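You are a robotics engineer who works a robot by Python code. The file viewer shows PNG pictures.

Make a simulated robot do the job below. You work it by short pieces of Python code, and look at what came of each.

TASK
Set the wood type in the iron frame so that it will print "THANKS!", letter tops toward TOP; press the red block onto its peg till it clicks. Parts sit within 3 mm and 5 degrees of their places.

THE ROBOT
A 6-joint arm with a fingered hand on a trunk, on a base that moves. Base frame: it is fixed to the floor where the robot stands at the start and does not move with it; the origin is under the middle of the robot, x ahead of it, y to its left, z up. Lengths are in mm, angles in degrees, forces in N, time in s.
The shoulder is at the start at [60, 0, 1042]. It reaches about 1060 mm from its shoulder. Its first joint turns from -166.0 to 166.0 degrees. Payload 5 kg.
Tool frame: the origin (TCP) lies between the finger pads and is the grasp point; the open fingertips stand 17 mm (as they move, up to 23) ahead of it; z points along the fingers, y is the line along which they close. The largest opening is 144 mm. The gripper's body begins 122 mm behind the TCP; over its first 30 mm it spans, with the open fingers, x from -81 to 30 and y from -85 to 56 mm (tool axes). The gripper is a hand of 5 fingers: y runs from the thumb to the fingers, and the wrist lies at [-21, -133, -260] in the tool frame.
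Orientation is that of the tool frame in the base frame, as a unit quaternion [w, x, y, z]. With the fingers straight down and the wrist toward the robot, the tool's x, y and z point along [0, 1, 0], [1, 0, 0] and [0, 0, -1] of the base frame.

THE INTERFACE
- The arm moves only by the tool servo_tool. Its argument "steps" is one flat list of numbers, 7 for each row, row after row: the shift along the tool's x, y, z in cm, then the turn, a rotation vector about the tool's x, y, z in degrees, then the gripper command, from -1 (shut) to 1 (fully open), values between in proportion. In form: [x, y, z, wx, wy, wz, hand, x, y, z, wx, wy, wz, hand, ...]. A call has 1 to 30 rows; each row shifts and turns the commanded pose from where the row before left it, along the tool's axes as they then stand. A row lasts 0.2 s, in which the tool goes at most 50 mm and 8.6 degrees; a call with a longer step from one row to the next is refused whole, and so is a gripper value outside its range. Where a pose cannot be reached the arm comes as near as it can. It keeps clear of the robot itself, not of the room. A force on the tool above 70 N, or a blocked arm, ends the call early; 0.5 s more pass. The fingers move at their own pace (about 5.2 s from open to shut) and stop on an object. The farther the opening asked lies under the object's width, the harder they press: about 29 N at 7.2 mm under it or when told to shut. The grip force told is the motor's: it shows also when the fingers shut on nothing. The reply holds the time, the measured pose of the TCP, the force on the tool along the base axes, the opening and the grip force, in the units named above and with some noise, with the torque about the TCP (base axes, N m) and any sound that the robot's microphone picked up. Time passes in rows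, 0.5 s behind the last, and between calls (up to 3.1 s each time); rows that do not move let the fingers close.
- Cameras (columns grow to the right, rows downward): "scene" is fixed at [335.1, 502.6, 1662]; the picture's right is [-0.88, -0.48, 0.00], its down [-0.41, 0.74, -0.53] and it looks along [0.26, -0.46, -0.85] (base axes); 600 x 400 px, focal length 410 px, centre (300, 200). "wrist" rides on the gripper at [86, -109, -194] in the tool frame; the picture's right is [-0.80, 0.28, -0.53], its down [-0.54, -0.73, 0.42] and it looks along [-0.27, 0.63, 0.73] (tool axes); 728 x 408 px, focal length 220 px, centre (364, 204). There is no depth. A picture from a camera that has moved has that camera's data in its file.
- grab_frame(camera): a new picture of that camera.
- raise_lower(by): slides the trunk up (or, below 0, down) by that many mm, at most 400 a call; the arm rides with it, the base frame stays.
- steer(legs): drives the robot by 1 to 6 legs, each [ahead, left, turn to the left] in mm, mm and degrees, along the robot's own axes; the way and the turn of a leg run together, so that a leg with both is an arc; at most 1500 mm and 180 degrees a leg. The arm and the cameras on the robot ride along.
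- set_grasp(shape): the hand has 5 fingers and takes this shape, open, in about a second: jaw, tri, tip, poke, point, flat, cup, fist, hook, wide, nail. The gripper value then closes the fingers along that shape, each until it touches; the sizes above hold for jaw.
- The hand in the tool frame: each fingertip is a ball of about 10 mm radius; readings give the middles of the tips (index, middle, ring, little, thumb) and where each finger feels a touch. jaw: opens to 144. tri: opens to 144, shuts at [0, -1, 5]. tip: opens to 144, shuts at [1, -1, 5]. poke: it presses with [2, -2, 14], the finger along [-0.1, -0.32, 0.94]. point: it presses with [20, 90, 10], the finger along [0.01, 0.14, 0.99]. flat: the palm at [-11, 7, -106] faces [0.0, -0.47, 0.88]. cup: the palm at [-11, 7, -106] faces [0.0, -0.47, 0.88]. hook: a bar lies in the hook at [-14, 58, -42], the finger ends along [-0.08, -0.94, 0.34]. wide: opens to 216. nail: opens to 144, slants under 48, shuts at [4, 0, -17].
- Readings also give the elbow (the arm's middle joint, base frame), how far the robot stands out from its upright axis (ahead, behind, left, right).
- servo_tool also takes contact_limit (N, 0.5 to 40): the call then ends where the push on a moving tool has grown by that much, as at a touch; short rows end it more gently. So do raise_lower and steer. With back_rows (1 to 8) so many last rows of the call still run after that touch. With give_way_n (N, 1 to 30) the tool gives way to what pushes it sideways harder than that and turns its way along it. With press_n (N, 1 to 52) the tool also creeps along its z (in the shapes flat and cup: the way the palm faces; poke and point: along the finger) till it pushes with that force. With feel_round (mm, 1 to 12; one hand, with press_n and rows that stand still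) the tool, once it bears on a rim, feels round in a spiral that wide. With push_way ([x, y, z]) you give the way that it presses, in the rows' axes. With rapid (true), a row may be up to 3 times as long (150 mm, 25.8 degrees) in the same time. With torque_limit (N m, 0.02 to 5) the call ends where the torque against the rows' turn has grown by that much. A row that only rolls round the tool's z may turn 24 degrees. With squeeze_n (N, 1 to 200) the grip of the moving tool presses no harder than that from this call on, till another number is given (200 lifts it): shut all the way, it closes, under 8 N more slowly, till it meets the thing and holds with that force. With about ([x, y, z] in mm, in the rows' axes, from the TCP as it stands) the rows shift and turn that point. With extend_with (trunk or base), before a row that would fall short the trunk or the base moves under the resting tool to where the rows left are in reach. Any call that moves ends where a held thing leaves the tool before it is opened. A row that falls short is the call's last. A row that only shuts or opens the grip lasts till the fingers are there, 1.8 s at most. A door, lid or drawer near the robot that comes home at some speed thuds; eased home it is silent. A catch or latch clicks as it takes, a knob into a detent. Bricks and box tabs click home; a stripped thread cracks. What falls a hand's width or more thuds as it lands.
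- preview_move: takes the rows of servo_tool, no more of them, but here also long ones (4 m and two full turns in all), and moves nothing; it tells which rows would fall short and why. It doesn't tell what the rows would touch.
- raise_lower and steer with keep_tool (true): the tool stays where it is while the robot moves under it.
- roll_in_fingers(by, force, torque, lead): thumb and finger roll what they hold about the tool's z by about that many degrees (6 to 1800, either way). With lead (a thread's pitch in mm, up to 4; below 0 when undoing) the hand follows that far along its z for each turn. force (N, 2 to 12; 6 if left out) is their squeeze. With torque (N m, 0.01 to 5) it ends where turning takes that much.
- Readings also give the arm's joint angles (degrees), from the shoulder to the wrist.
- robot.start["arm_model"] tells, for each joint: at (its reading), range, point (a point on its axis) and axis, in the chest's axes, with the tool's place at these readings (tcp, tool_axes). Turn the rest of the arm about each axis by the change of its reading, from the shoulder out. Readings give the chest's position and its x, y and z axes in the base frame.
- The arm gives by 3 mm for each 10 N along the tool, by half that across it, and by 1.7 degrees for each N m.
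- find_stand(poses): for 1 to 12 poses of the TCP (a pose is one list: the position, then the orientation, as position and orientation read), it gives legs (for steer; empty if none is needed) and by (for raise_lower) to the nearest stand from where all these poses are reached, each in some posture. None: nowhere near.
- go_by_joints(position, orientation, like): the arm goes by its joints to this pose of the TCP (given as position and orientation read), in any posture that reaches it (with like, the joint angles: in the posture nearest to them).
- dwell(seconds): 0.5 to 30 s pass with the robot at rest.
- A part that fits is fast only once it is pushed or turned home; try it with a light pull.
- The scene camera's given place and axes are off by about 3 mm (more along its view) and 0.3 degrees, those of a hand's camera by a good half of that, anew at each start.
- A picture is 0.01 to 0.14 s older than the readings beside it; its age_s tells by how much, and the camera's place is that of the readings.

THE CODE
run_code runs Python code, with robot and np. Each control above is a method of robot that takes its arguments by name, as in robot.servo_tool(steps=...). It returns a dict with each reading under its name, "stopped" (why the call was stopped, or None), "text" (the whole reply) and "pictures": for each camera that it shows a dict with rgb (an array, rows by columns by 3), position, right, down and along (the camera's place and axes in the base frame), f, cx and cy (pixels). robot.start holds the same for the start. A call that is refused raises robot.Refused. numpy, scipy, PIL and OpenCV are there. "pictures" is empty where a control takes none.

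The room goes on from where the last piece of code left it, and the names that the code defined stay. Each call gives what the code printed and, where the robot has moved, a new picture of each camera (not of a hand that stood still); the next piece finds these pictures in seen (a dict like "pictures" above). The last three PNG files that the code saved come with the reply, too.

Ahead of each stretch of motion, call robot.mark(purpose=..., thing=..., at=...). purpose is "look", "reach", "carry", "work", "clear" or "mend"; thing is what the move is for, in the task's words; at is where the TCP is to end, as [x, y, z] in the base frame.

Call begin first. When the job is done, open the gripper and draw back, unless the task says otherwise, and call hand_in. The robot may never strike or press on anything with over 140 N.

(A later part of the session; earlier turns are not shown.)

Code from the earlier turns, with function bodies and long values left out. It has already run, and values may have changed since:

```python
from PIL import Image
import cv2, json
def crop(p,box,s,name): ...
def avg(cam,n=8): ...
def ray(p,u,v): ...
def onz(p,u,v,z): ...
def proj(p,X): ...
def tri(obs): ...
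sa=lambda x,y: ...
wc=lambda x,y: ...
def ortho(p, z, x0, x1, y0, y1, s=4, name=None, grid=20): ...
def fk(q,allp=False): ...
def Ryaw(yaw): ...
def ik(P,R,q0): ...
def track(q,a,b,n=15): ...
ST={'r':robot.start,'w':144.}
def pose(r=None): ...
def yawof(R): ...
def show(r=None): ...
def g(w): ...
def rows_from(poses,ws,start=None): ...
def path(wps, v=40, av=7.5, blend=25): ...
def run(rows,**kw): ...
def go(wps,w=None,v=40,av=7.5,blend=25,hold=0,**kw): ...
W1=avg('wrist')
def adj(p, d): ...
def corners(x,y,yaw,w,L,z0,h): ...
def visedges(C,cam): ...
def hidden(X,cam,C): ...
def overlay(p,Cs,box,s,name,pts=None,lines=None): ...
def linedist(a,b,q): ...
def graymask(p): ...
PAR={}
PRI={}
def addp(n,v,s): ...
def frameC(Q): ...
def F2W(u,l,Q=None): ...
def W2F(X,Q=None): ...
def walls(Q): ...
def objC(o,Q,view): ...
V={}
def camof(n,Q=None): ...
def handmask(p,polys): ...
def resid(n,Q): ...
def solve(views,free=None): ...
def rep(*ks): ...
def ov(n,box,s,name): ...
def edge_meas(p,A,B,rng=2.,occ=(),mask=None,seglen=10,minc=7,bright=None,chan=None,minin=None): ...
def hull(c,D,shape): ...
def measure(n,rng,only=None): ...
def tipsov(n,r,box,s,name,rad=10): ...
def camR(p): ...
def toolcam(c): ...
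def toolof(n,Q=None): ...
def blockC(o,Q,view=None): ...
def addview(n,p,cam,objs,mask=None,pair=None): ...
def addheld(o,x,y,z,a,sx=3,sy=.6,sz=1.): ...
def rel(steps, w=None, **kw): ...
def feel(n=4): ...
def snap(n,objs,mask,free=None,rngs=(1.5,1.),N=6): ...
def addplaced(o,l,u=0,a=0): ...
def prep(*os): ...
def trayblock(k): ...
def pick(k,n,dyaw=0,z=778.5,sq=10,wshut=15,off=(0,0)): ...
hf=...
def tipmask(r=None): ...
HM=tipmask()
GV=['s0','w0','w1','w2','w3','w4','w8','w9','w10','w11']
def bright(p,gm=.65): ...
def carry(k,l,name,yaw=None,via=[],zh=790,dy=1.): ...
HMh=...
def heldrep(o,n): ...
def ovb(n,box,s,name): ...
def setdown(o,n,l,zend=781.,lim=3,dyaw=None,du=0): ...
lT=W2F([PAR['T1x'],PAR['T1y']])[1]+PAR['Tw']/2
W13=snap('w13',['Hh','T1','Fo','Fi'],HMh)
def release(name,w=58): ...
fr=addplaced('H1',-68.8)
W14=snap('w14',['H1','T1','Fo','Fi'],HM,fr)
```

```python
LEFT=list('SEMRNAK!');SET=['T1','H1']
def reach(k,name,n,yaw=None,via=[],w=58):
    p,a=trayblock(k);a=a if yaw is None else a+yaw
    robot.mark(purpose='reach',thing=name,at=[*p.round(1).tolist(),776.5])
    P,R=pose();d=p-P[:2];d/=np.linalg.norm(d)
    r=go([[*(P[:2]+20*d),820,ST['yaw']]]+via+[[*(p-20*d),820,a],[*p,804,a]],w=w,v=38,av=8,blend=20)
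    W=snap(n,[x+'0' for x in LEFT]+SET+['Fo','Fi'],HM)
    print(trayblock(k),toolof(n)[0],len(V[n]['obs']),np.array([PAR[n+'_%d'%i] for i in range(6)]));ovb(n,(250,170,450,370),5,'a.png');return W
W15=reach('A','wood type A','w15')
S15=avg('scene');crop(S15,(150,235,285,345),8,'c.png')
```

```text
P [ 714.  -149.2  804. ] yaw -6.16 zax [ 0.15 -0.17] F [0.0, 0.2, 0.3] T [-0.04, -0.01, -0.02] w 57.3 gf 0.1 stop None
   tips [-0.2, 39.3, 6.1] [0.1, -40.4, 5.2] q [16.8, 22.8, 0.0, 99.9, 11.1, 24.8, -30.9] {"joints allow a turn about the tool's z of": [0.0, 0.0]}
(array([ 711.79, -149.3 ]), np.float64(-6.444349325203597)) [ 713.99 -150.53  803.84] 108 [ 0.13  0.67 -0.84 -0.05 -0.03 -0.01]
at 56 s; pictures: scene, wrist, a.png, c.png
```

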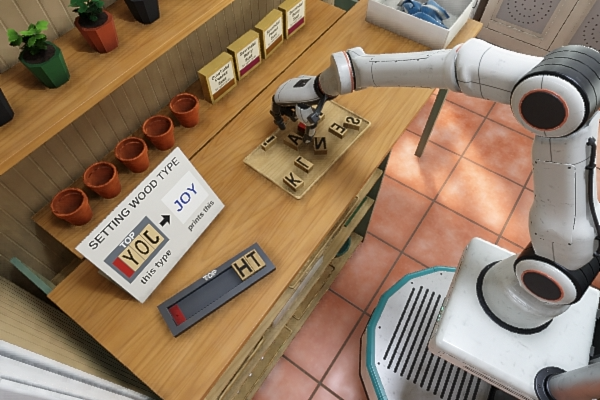

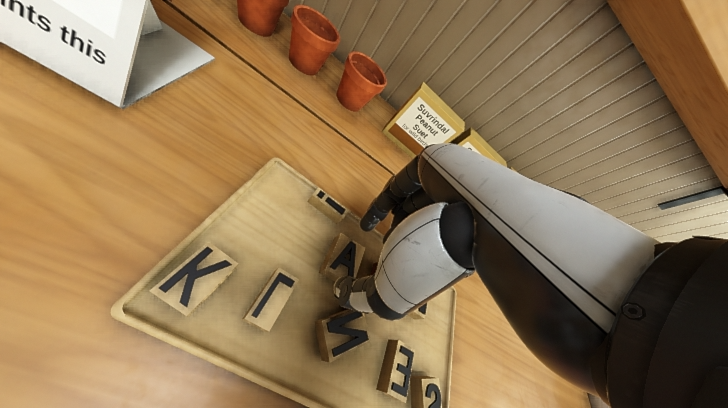

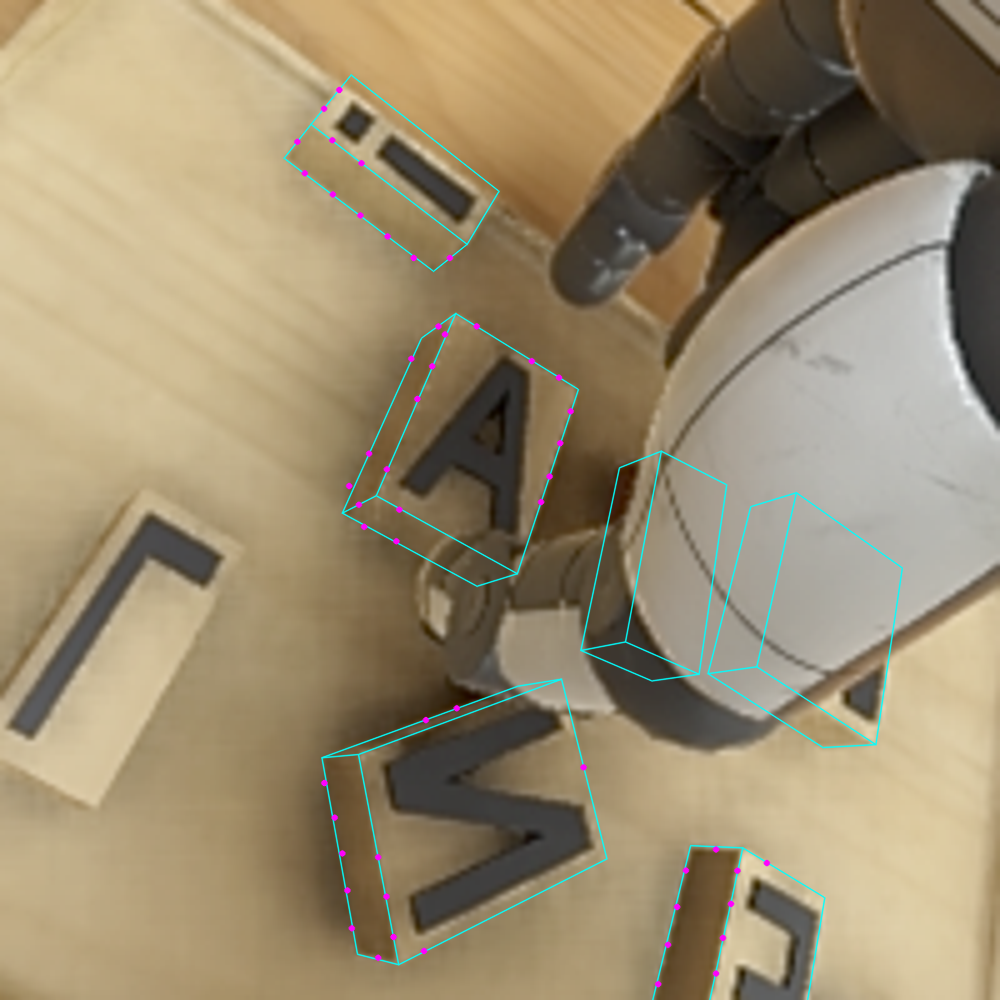

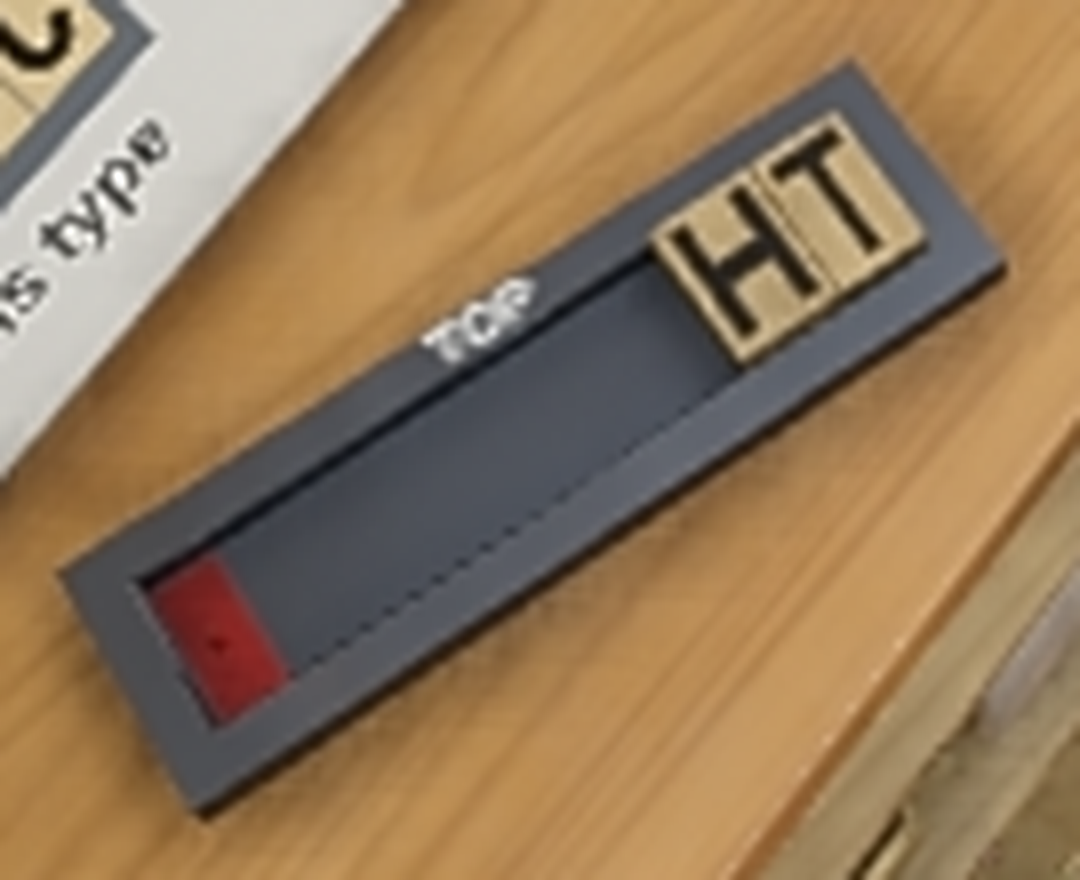

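```python
def path(wps,v=40,av=7.5,blend=25):
    P,R=pose();y0=yawof(R);y0+=360*round((ST.get('yaw',y0)-y0)/360)
    W=np.array([[*P,y0]]+[list(w) for w in wps],float)
    d=np.maximum(np.linalg.norm(np.diff(W[:,:3],axis=0),axis=1)/v,np.abs(np.diff(W[:,3]))/av)+1e-6
    s=np.r_[0,np.cumsum(d)];T=s[-1]
    up,dn=([.1,.2,.3,.45,.6,.8],[.7,.45,.2]) if ST['r']['grasp_force']>2 else ([.5],[.6,.25])
    sp=np.array(up+[1]*max(0,int(np.ceil(T-sum(up)-sum(dn))))+dn)
    u=np.cumsum(sp)/sp.sum()*T
    f=lambda t:np.array([np.interp(t,s,W[:,k]) for k in range(4)])
    out=[]
    for t in u:
        b=min(blend/v,t,max(T-t,0));out.append(np.mean([f(t+e) for e in np.linspace(-b,b,7)],0))
    return [(o[:3],Ryaw(o[3])) for o in out]
def leftface(o): return W2F([PAR[o+'x'],PAR[o+'y']])[1]+PAR[o[0]+'w']/2
def fetch(k,n,n2,name,dyaw=0,via=[],dz=19.,**kw):
    if not pick(k,n,dyaw,PAR['z0']+dz,sq=5,wshut=30): return False
    LEFT.remove(k);o=k+'h'
    snap(n+'g',[x+'0' for x in LEFT],HMh|handmask(W1,[[(330,268),(352,220),(385,238),(372,282)]]),N=3);zg=toolof(n+'g')[0][2];print('grasp z',zg)
    r=carry(k,leftface(SET[-1])+PAR[k+'w']/2,name,via=via,dy=.4,**kw)
    if r['stopped']: return False
    t=r['touch'];addheld(o,0,(t[0][1]+t[4][1])/2,zg-PAR['z0']-PAR['h']/2,0,sx=1.5,sy=.45,sz=.5)
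    snap(n2,[o]+SET+['Fo','Fi'],HMh,hf(o),(2,1.5,1))
    rep(o);heldrep(o,n2);ovb(n2,(310,205,400,305),10,'a.png');return True
fetch('A','w15','w16','wood type A')
```

```text
P [ 710.9 -148.2  776.8] yaw -6.16 zax [ 0.15 -0.17] F [-0.6, 0.4, -0.2] T [-0.02, -0.02, 0.0] w 57.3 gf 0.1 stop None
   tips [-0.2, 39.3, 6.1] [0.1, -40.4, 5.2] q [16.7, 24.7, 0.0, 101.4, 14.8, 21.0, -32.8] {"joints allow a turn about the tool's z of": [0.0, 0.0]}
P [ 710.9 -148.1  776.7] yaw -6.16 zax [ 0.15 -0.17] F [0.1, -0.3, -0.3] T [0.0, -0.04, -0.01] w 45.7 gf 5.3 stop None
   tips [-0.3, 32.4, 5.3] [-0.2, -32.8, 4.0] q [16.7, 24.7, 0.0, 101.4, 14.8, 21.0, -32.8] {'mean force': [-0.07, 0.03, 0.32], 'touch': [[-0.4, 23.6, 4.6], None, None, None, [-0.4, -24.4, 3.6]], "joints allow a turn about the tool's z of": [0.0, 0.0]}
grasp z 777.1259320910581
P [643.1 276.1 789.8] yaw -24.08 zax [-0.22  0.13] F [0.2, -0.5, 0.6] T [-0.02, 0.03, 0.0] w 45.7 gf 4.8 stop None
   tips [-0.3, 32.4, 5.3] [-0.2, -32.8, 4.0] q [-34.4, 25.1, 0.0, 98.5, -60.0, 52.8, 74.8] {'touch': [[-0.1, 23.9, 4.8], None, None, None, [0.4, -24.2, 3.8]], "joints allow a turn about the tool's z of": [90.0, -30.0]}
Ahx=-0.88(0.22)  Ahy=0.04(0.31)  Ahz=9.84(0.43)  Aha=0.08(0.61)  Ahrx=0.54(1.85)  Ahry=0.24(1.65)
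[[ 25.14 -12.46 771.42]
 [ 25.38 -49.65 771.34]
 [-22.83 -49.97 771.83]
 [-23.07 -12.78 771.91]]
bottom centre [  1.15 -31.22 771.63] yaw 0.38 tool [644.35 275.7  790.95]
at 65 s; pictures: scene, wrist, a.png
```

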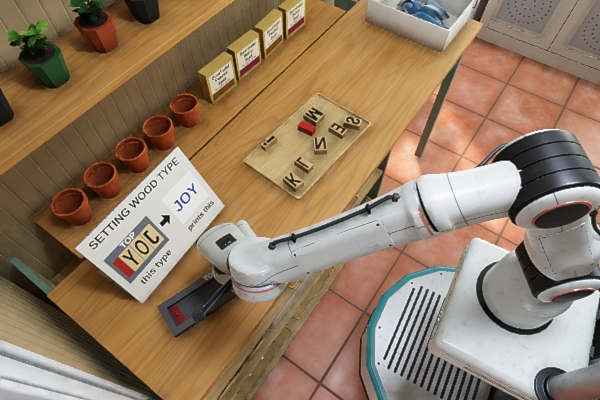

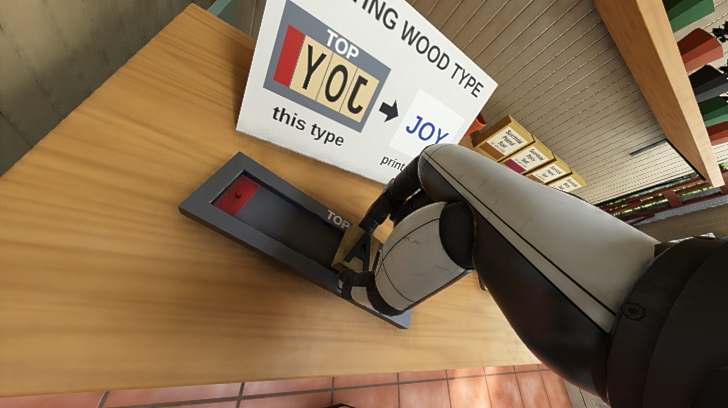

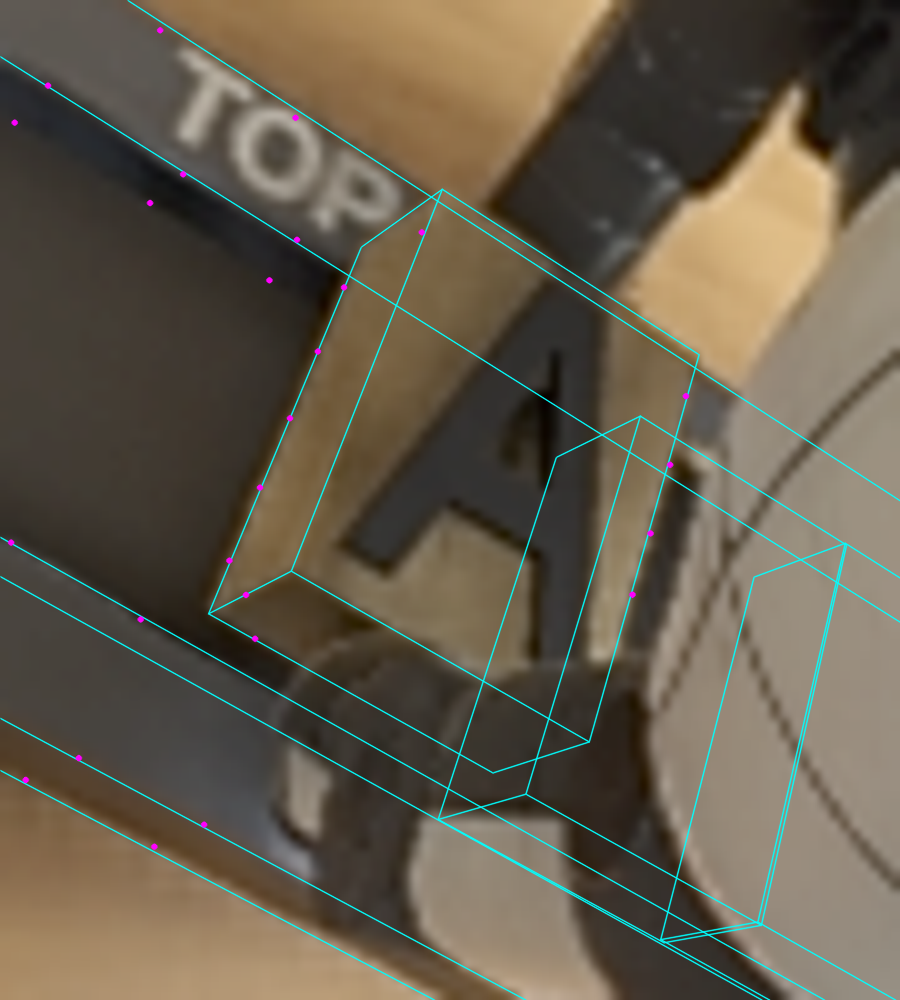

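```python
def setdown(o,n,l,zend=783.,lim=3,du=0):
    snap(n,[o]+SET+['Fo','Fi'],HMh,hf(o));heldrep(o,n)
    C=W2F(blockC(o,PAR,n));d=C[4]-C[7];b=C[4:].mean(0);yw=np.degrees(np.arctan2(d[1],d[0]));z=toolof(n)[0][2]
    dl=l-b[1];d1=785.2-z
    st=[(-b[0]+du,dl*.3,d1*.4,-yw),(0,dl*.3,d1*.4,0),(0,dl*.25,d1*.2,0),(0,dl*.15,(zend-785.2)/2,0),(0,0,(zend-785.2)/2,0),(0,0,0,0),(0,0,0,0)]
    r=rel(st,contact_limit=lim)
    for c in hf(o): PRI[c]=(PAR[c],PRI[c][1]*(2 if c[-1]=='y' else 1))
    W=snap(n+'b',[o]+SET+['Fo','Fi'],HMh,hf(o));rep(o);heldrep(o,n+'b');ovb(n+'b',(310,205,400,305),10,'a.png');crop(bright(W),(310,205,400,305),10,'b.png')
setdown('Ah','w17',leftface('H1')+PAR['Aw']/2-.8)
```

```text
[[ 25.12 -12.47 771.4 ]
 [ 25.35 -49.66 771.31]
 [-22.86 -49.96 771.84]
 [-23.08 -12.77 771.93]]
bottom centre [  1.13 -31.21 771.62] yaw 0.35 tool [644.34 275.7  790.95]
P [642.  274.6 782.7] yaw -24.75 zax [-0.1  -0.06] F [0.5, 0.3, 1.3] T [-0.02, -0.02, 0.02] w 45.8 gf 4.7 stop None
   tips [-0.3, 32.4, 5.3] [-1.3, -33.7, 3.8] q [-34.4, 25.4, 0.0, 99.2, -60.6, 52.4, 76.4] {'mean force': [0.15, -0.09, 0.65], 'touch': [[1.3, 25.9, 6.6], None, None, None, [-1.0, -23.7, 3.6]], "joints allow a turn about the tool's z of": [100.0, -30.0]}
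Ahx=-1.45(0.19)  Ahy=0.14(0.34)  Ahz=9.78(0.46)  Aha=1.15(0.39)  Ahrx=0.37(1.34)  Ahry=0.06(0.71)
[[ 23.9  -15.26 765.1 ]
 [ 24.52 -52.45 765.2 ]
 [-23.69 -53.25 765.55]
 [-24.31 -16.07 765.45]]
bottom centre [  0.1  -34.26 765.33] yaw 0.96 tool [642.28 273.99 784.59]
at 66 s; pictures: scene, wrist, a.png, b.png
```

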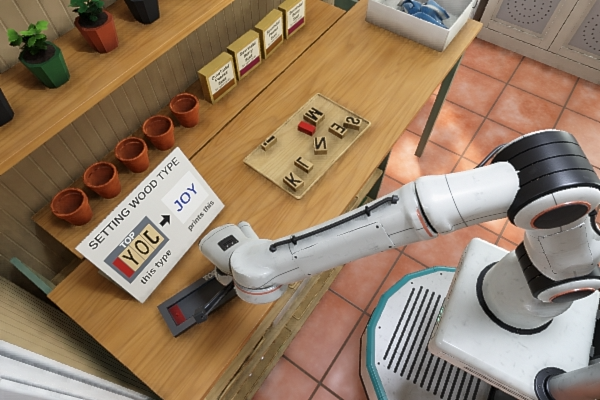

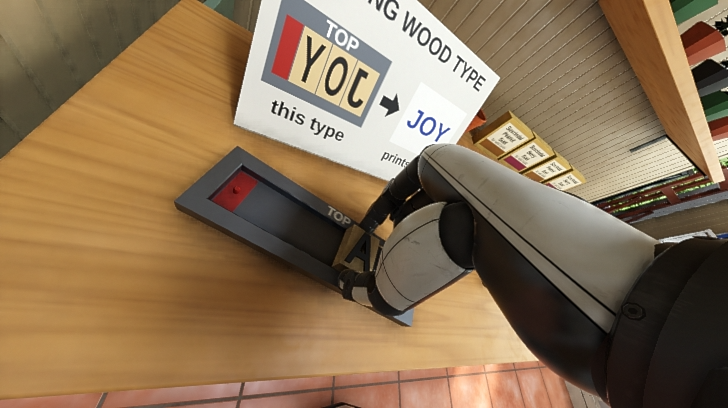

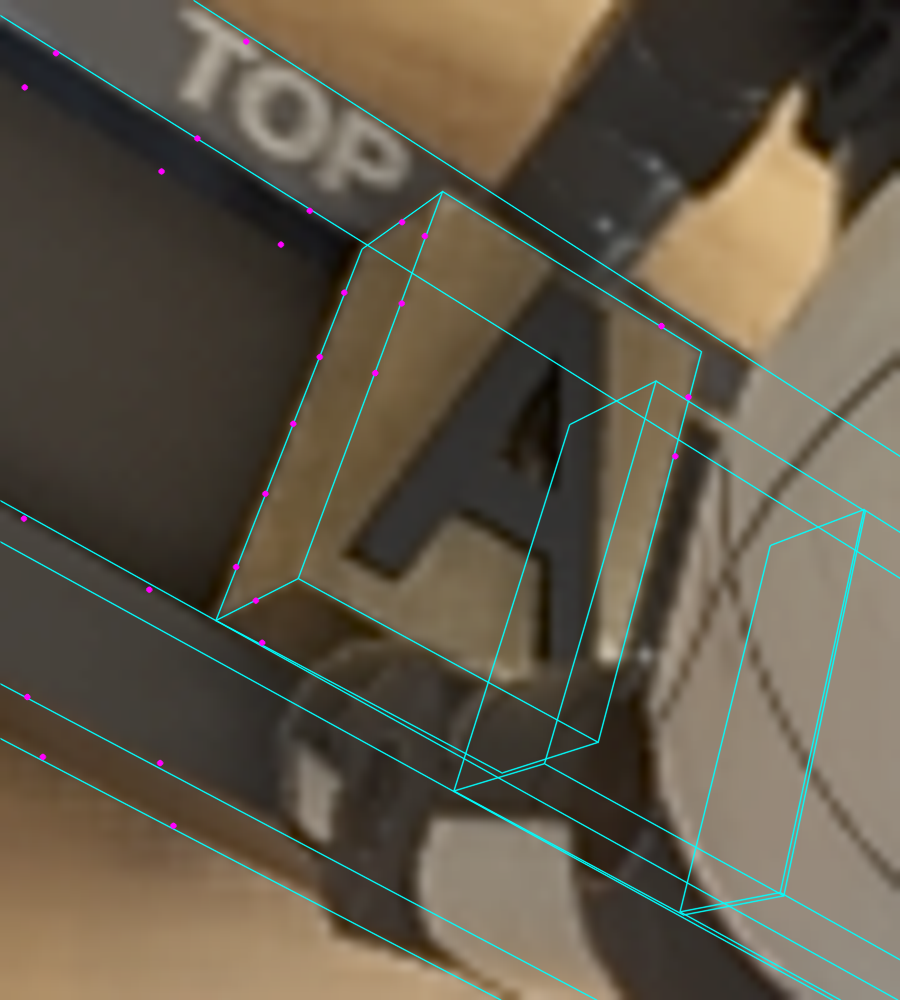

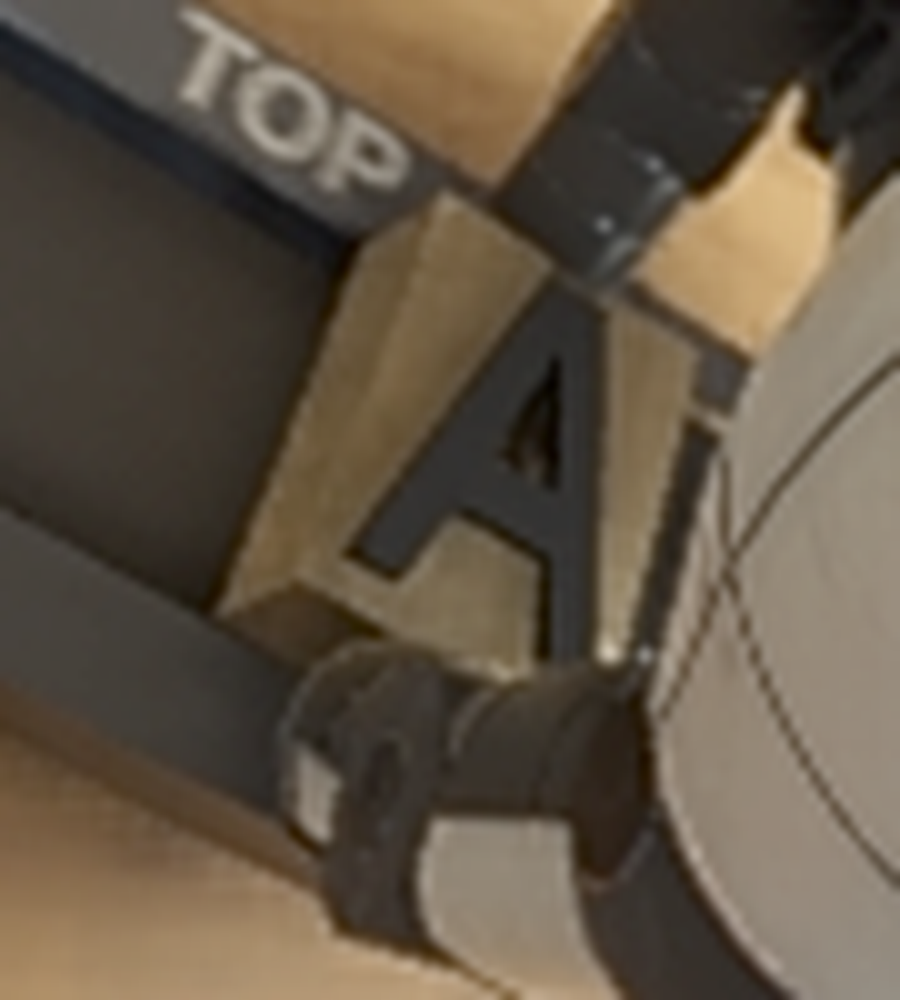

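```python
def letgo(k,n,name,l):
    r=release(name);o=k+'1';fr=addplaced(o,l);SET.append(o)
    W=snap(n,SET+['Fo','Fi'],HM,fr);prep(*SET)
    ovb(n,(305,205,405,305),9,'a.png');crop(bright(W),(305,205,405,305),9,'b.png')
letgo('A','w18','wood type A',-34.2)
```

```text
P [641.6 274.9 802.3] yaw -24.75 zax [-0.16  0.03] F [0.3, -0.6, -0.3] T [0.01, 0.01, -0.01] w 58.6 gf 0.0 stop None
   tips [0.3, 38.1, 4.7] [0.0, -40.0, 3.9] q [-34.4, 24.1, 0.0, 98.2, -59.5, 54.3, 73.4] {"joints allow a turn about the tool's z of": [90.0, -30.0]}
T1 u 0.15 l -100.27 [-115.05 -85.50] a 0.06
H1 u -0.12 l -69.35 [-85.90 -52.79] a 0.42
A1 u 0.07 l -33.56 [-52.15 -14.96] a 0.81
at 68 s; pictures: scene, wrist, a.png, b.png
```

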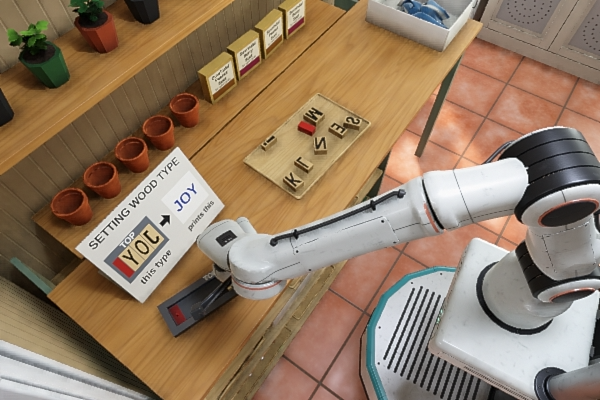

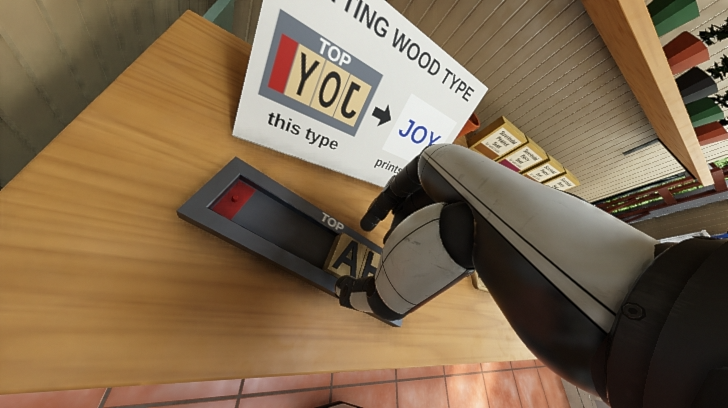

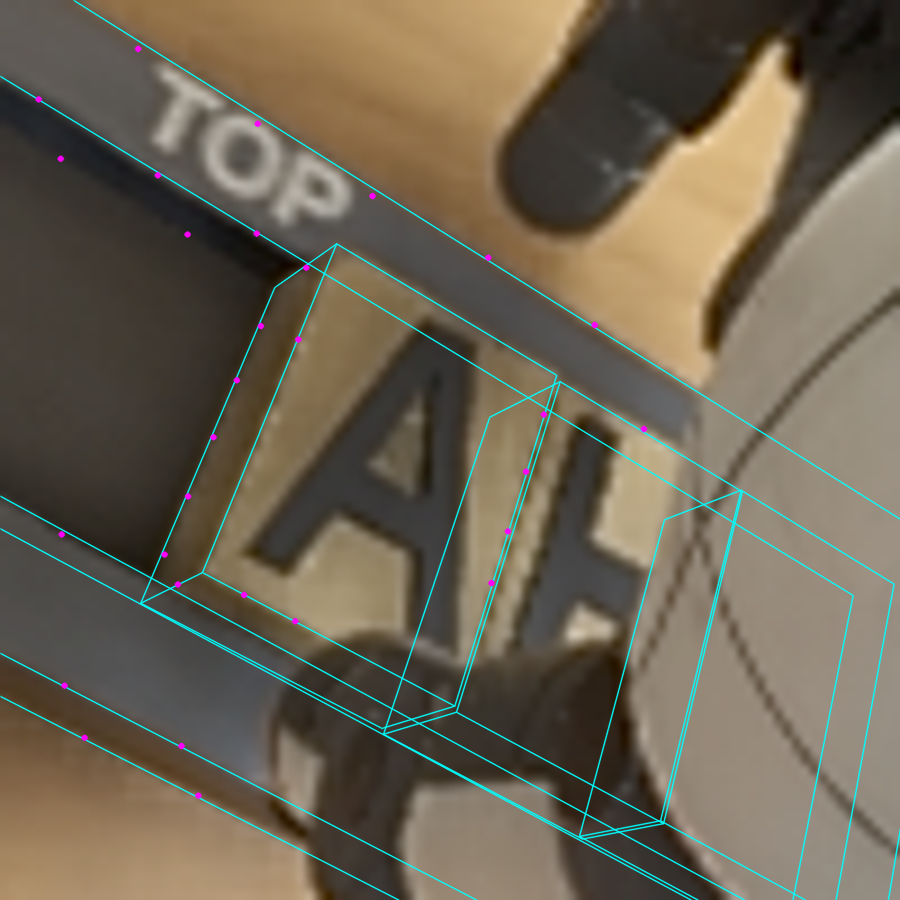

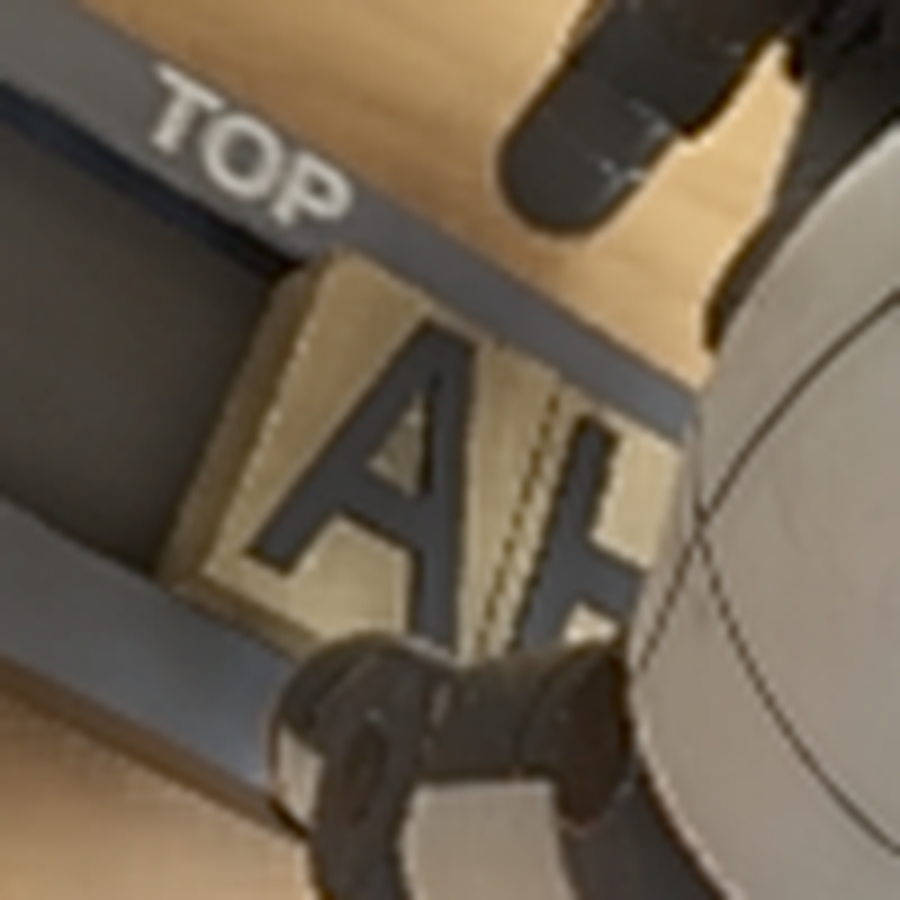

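```python
W19=reach('N','wood type N','w19')
def fortho(c,z,l0,l1,u0=-32,u1=32,s=12,name='b.png',grid=5):
    H=int((u1-u0)*s);W=int((l1-l0)*s);uu=u1-(np.arange(H)+.5)/s;ll=l1-(np.arange(W)+.5)/s
    U,L=np.meshgrid(uu,ll,indexing='ij');xy=F2W(U,L);X=np.stack([xy[0],xy[1],np.full(U.shape,z)],-1)
    uv=proj(c,X).astype(np.float32)-.5;im=cv2.remap(c['rgb'],uv[...,0],uv[...,1],cv2.INTER_CUBIC)
    for l in range(int(np.ceil(l0/grid)*grid),int(l1)+1,grid):
        cc=int((l1-l)*s);cv2.putText(im,str(l),(cc-12,14),0,.4,(255,255,0),1)
        for u in range(int(np.ceil(u0/grid)*grid),int(u1)+1,grid): cv2.circle(im,(cc,int((u1-u)*s)),1,(0,255,255),-1)
    if name: Image.fromarray(im).save(name)
    return im
fortho(bright(camof('w13')),PAR['Fz']-PAR['Fd'],80,135)
ortho(bright(camof('w9')),777.5,600,680,-210,-130,10,'c.png',10);
```

```text
P [ 640.2 -172.5  803.6] yaw -58.31 zax [0.13 0.39] F [-1.3, -0.1, 0.0] T [0.01, 0.01, 0.02] w 58.6 gf 0.0 stop None
   tips [0.3, 38.1, 4.7] [0.0, -40.0, 3.9] q [8.4, 16.5, 0.0, 108.9, -58.6, 44.9, 71.8] {"joints allow a turn about the tool's z of": [180.0, -30.0]}
(array([ 640.53, -170.05]), np.float64(-58.088626000862845)) [ 640.46 -173.52  804.06] 98 [-0.    0.01  1.67  0.06  0.   -0.03]
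at 72 s; pictures: scene, wrist, a.png, b.png, c.png
```

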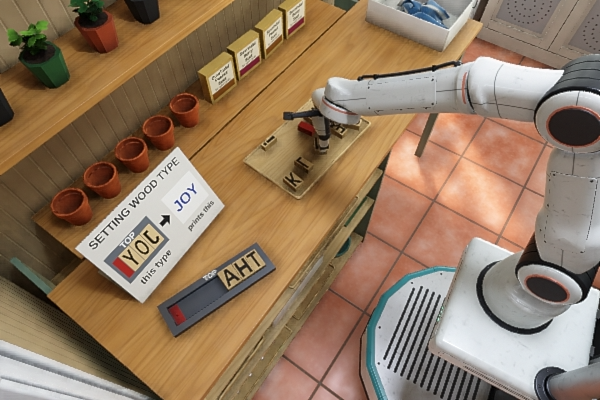

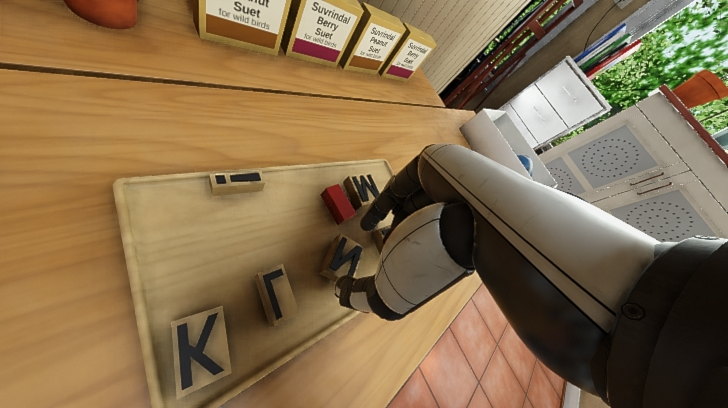

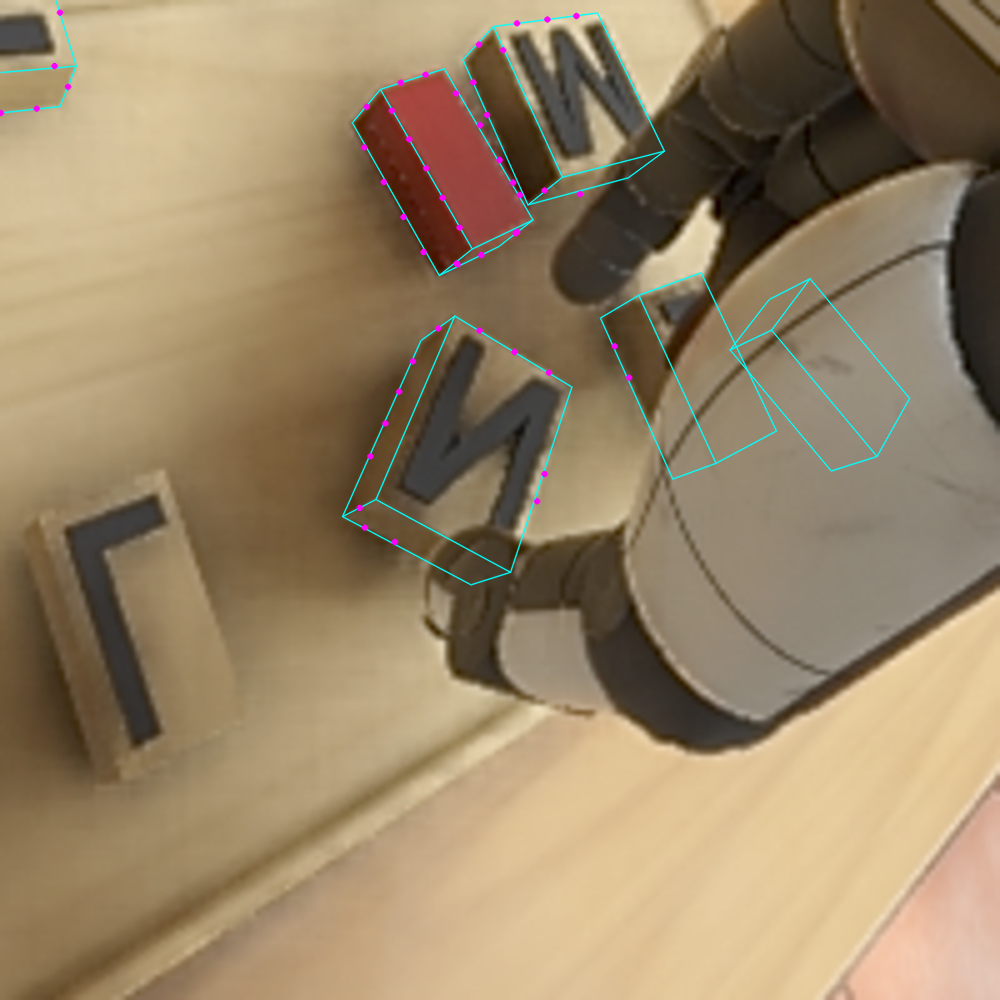

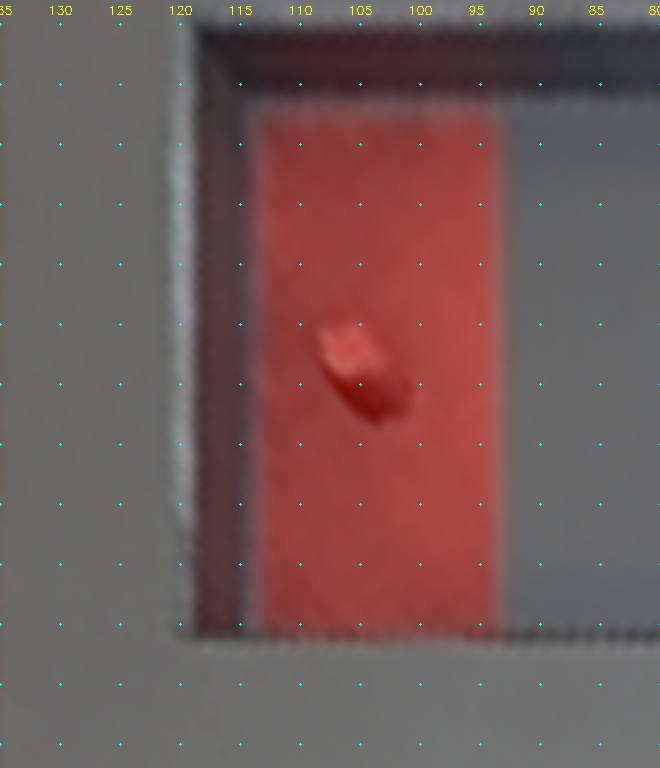

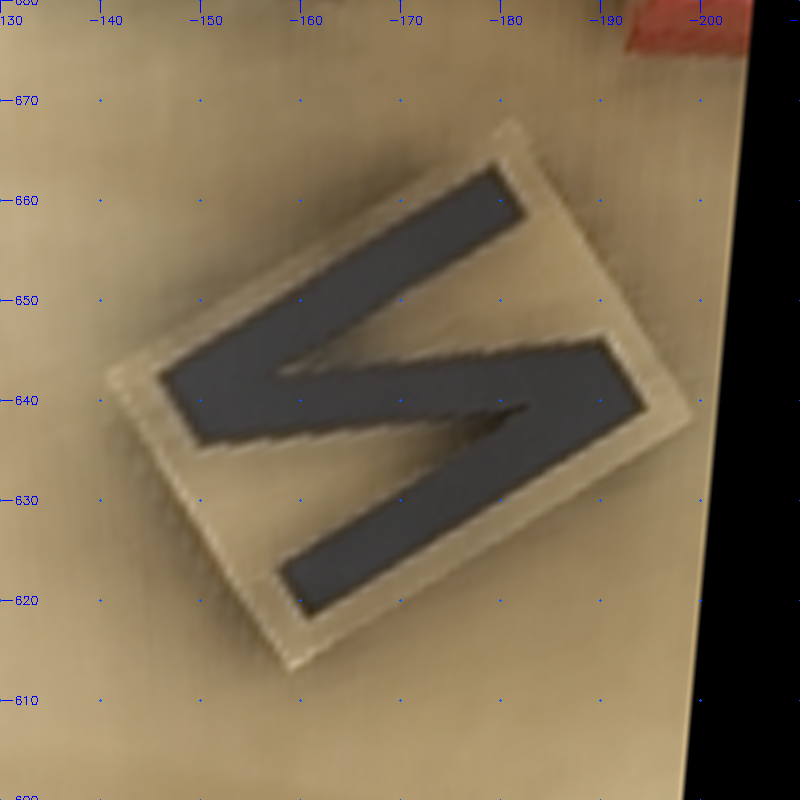

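```python
GV+=['w14','w15','w18','w19']
for n in ('w15','w19'): measure(n,1.5)
solve(GV);rep('N','K','S','!','R','Aw','Hw','F','z','wrist');prep(*SET)
fetch('N','w19','w20','wood type N')
```

```text
N0x=639.72(0.38)  N0y=-173.83(0.37)  N0a=-58.25(0.17)  Nw=35.19(0.19)
K0x=646.14(0.36)  K0y=-32.01(0.43)  K0a=-16.21(0.13)  Kw=31.17(0.08)
S0x=596.19(0.43)  S0y=-293.10(0.38)  S0a=10.22(0.21)  Sw=27.29(0.11)
!0x=770.65(0.44)  !0y=-113.76(0.42)  !0a=-102.14(0.37)  !w=18.88(0.25)
R0x=703.00(0.42)  R0y=-211.59(0.38)  R0a=-2.01(0.30)  Rw=21.79(0.19)  Rh=18.86(0.17)  RL=47.51(0.22)
Aw=37.17(0.11)
Hw=33.08(0.30)
Fx=656.12(0.41)  Fy=303.82(0.39)  Fa=-24.51(0.07)  Fl=229.62(0.41)  Fw=48.46(0.12)  Ft=16.22(0.07)  Fz=765.59(0.67)  Fd=9.80(0.18)
z0=757.47(0.59)  zt=750.65(0.70)
wrist0=0.03(0.44)  wrist1=0.51(0.40)  wrist2=-2.47(0.58)  wrist3=-0.05(0.05)  wrist4=-0.11(0.05)  wrist5=0.02(0.05)
T1 u 0.10 l -100.08 [-114.85 -85.31] a 0.17
H1 u 0.03 l -69.28 [-85.83 -52.74] a 0.59
A1 u 0.08 l -33.55 [-52.14 -14.96] a 0.82
P [ 640.1 -168.   775.8] yaw -57.84 zax [-0.36  0.01] F [-0.8, -0.3, 0.2] T [0.02, -0.03, -0.02] w 58.6 gf 0.1 stop None
   tips [0.3, 38.1, 4.7] [0.0, -40.0, 3.9] q [7.7, 19.0, 0.0, 109.9, -61.6, 42.8, 76.7] {"joints allow a turn about the tool's z of": [180.0, -30.0]}
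P [ 639.9 -167.8  775.7] yaw -57.84 zax [-0.36  0.01] F [0.8, -0.8, 1.2] T [-0.03, -0.02, 0.0] w 42.9 gf 5.1 stop None
   tips [0.4, 33.7, 6.1] [0.1, -31.8, 4.2] q [7.7, 19.0, 0.0, 110.0, -61.7, 42.7, 76.9] {'mean force': [0.08, 0.06, 0.51], 'touch': [[-0.4, 24.9, 6.0], None, None, None, [0.3, -23.2, 4.0]], "joints allow a turn about the tool's z of": [180.0, -30.0]}
grasp z 776.0121234429841
P [660.3 312.2 788.4] yaw -24.49 zax [ 0.12 -0.19] F [-0.1, 0.4, 0.7] T [0.0, 0.01, 0.0] w 42.5 gf 4.7 stop None
   tips [0.3, 31.4, 6.0] [0.1, -32.9, 4.1] q [-36.5, 30.3, 0.0, 91.0, -60.1, 56.7, 73.5] {'touch': [[0.4, 25.1, 5.7], None, None, None, [0.1, -23.0, 4.0]], "joints allow a turn about the tool's z of": [80.0, -40.0]}
Nhx=-0.44(0.20)  Nhy=0.95(0.29)  Nhz=9.06(0.47)  Nha=0.11(0.55)  Nhrx=0.28(0.95)  Nhry=-6.92(0.86)
[[ 26.17  23.91 768.56]
 [ 26.17 -11.   773.01]
 [-22.   -11.   773.03]
 [-22.    23.91 768.58]]
bottom centre [  2.08   6.46 770.8 ] yaw -0.01 tool [660.5  310.78 789.25]
at 81 s; pictures: scene, wrist, a.png
```

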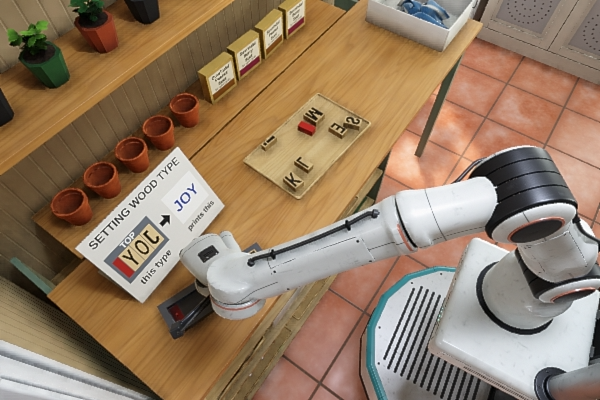

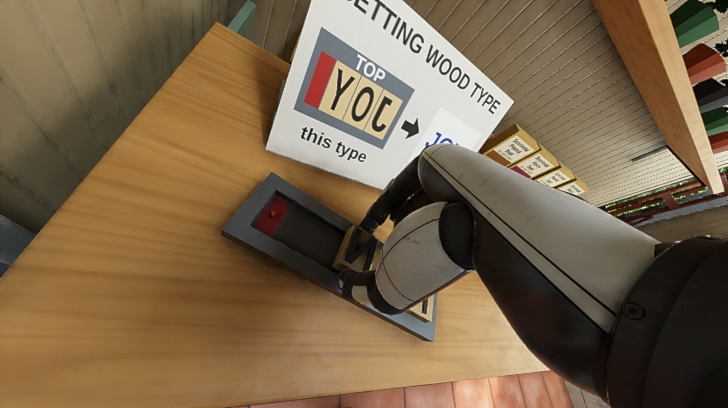

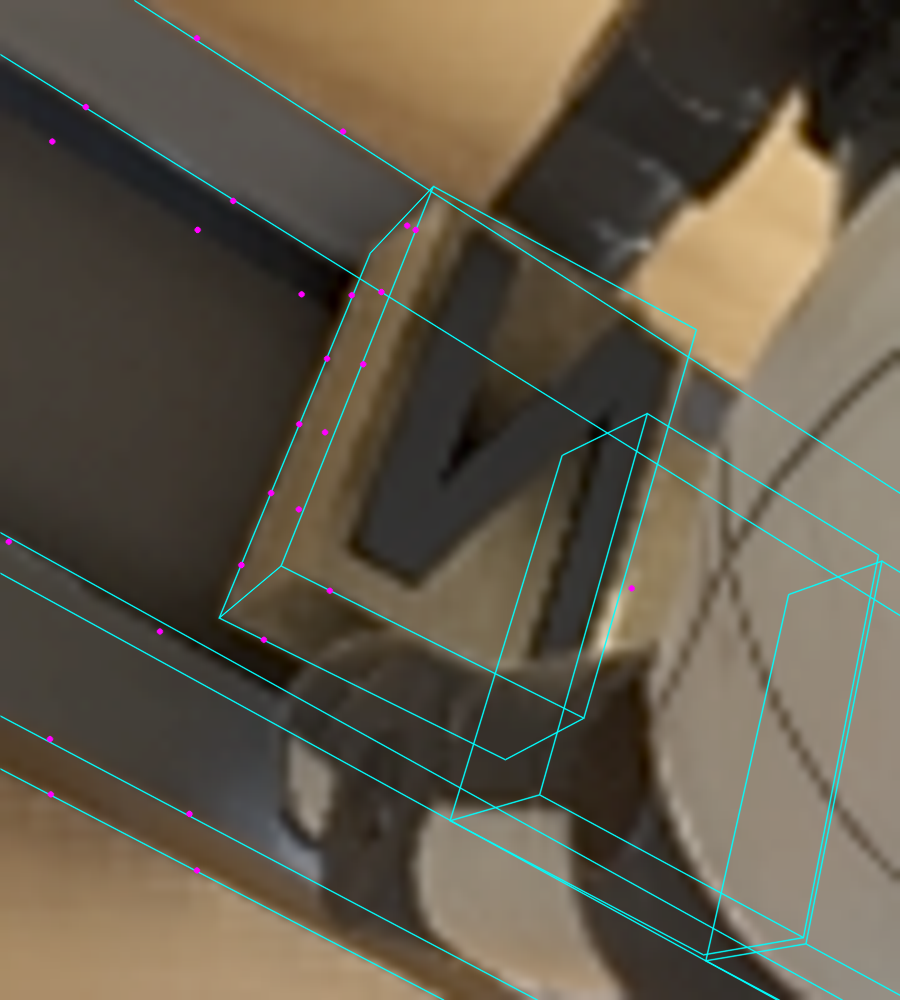

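```python
def addheld(o,x,y,z,a,sx=3,sy=.6,sz=1.):
    for k,v,s in [('x',x,sx),('y',y,sy),('z',z,sz),('a',a,3),('rx',0,1),('ry',0,1)]: addp(o+k,v,s)
def snap(n,objs,mask,free=None,rngs=(1.5,1.),N=6):
    W=avg('wrist',N);addview(n,W,'wrist',objs,mask);V[n]['skip']={(o,0,3) for o in objs if o[1]=='h' and o[0]!='R'}
    for rng in rngs:
        measure(n,rng);solve([n],[n+'_%d'%i for i in range(6)]+(free or []))
    return W
addheld('Nh',-.5,.95,9.05,0,1.5,.45,.5)
W=snap('w20',['Nh']+SET+['Fo','Fi'],HMh,hf('Nh'));rep('Nh');heldrep('Nh','w20');ovb('w20',(310,205,400,305),10,'a.png')
ims=[ortho(bright(camof(n)),776.4,745,795,-145,-75,8,None,10) for n in ('w10','w15','w19','s0')]
Image.fromarray(np.vstack([np.hstack(ims[:2]),np.hstack(ims[2:])])).save('b.png')
crop(bright(V['w19g']['p']),(310,205,400,305),10,'c.png')
```

```text
Nhx=-1.11(0.19)  Nhy=0.56(0.27)  Nhz=9.13(0.44)  Nha=0.54(0.46)  Nhrx=-0.01(0.67)  Nhry=0.14(0.94)
[[ 25.7   24.75 770.68]
 [ 25.98 -10.44 770.8 ]
 [-22.19 -10.82 770.57]
 [-22.47  24.37 770.44]]
bottom centre [  1.75   6.96 770.62] yaw 0.45 tool [660.51 310.8  789.22]
at 81 s; pictures: a.png, b.png, c.png
```

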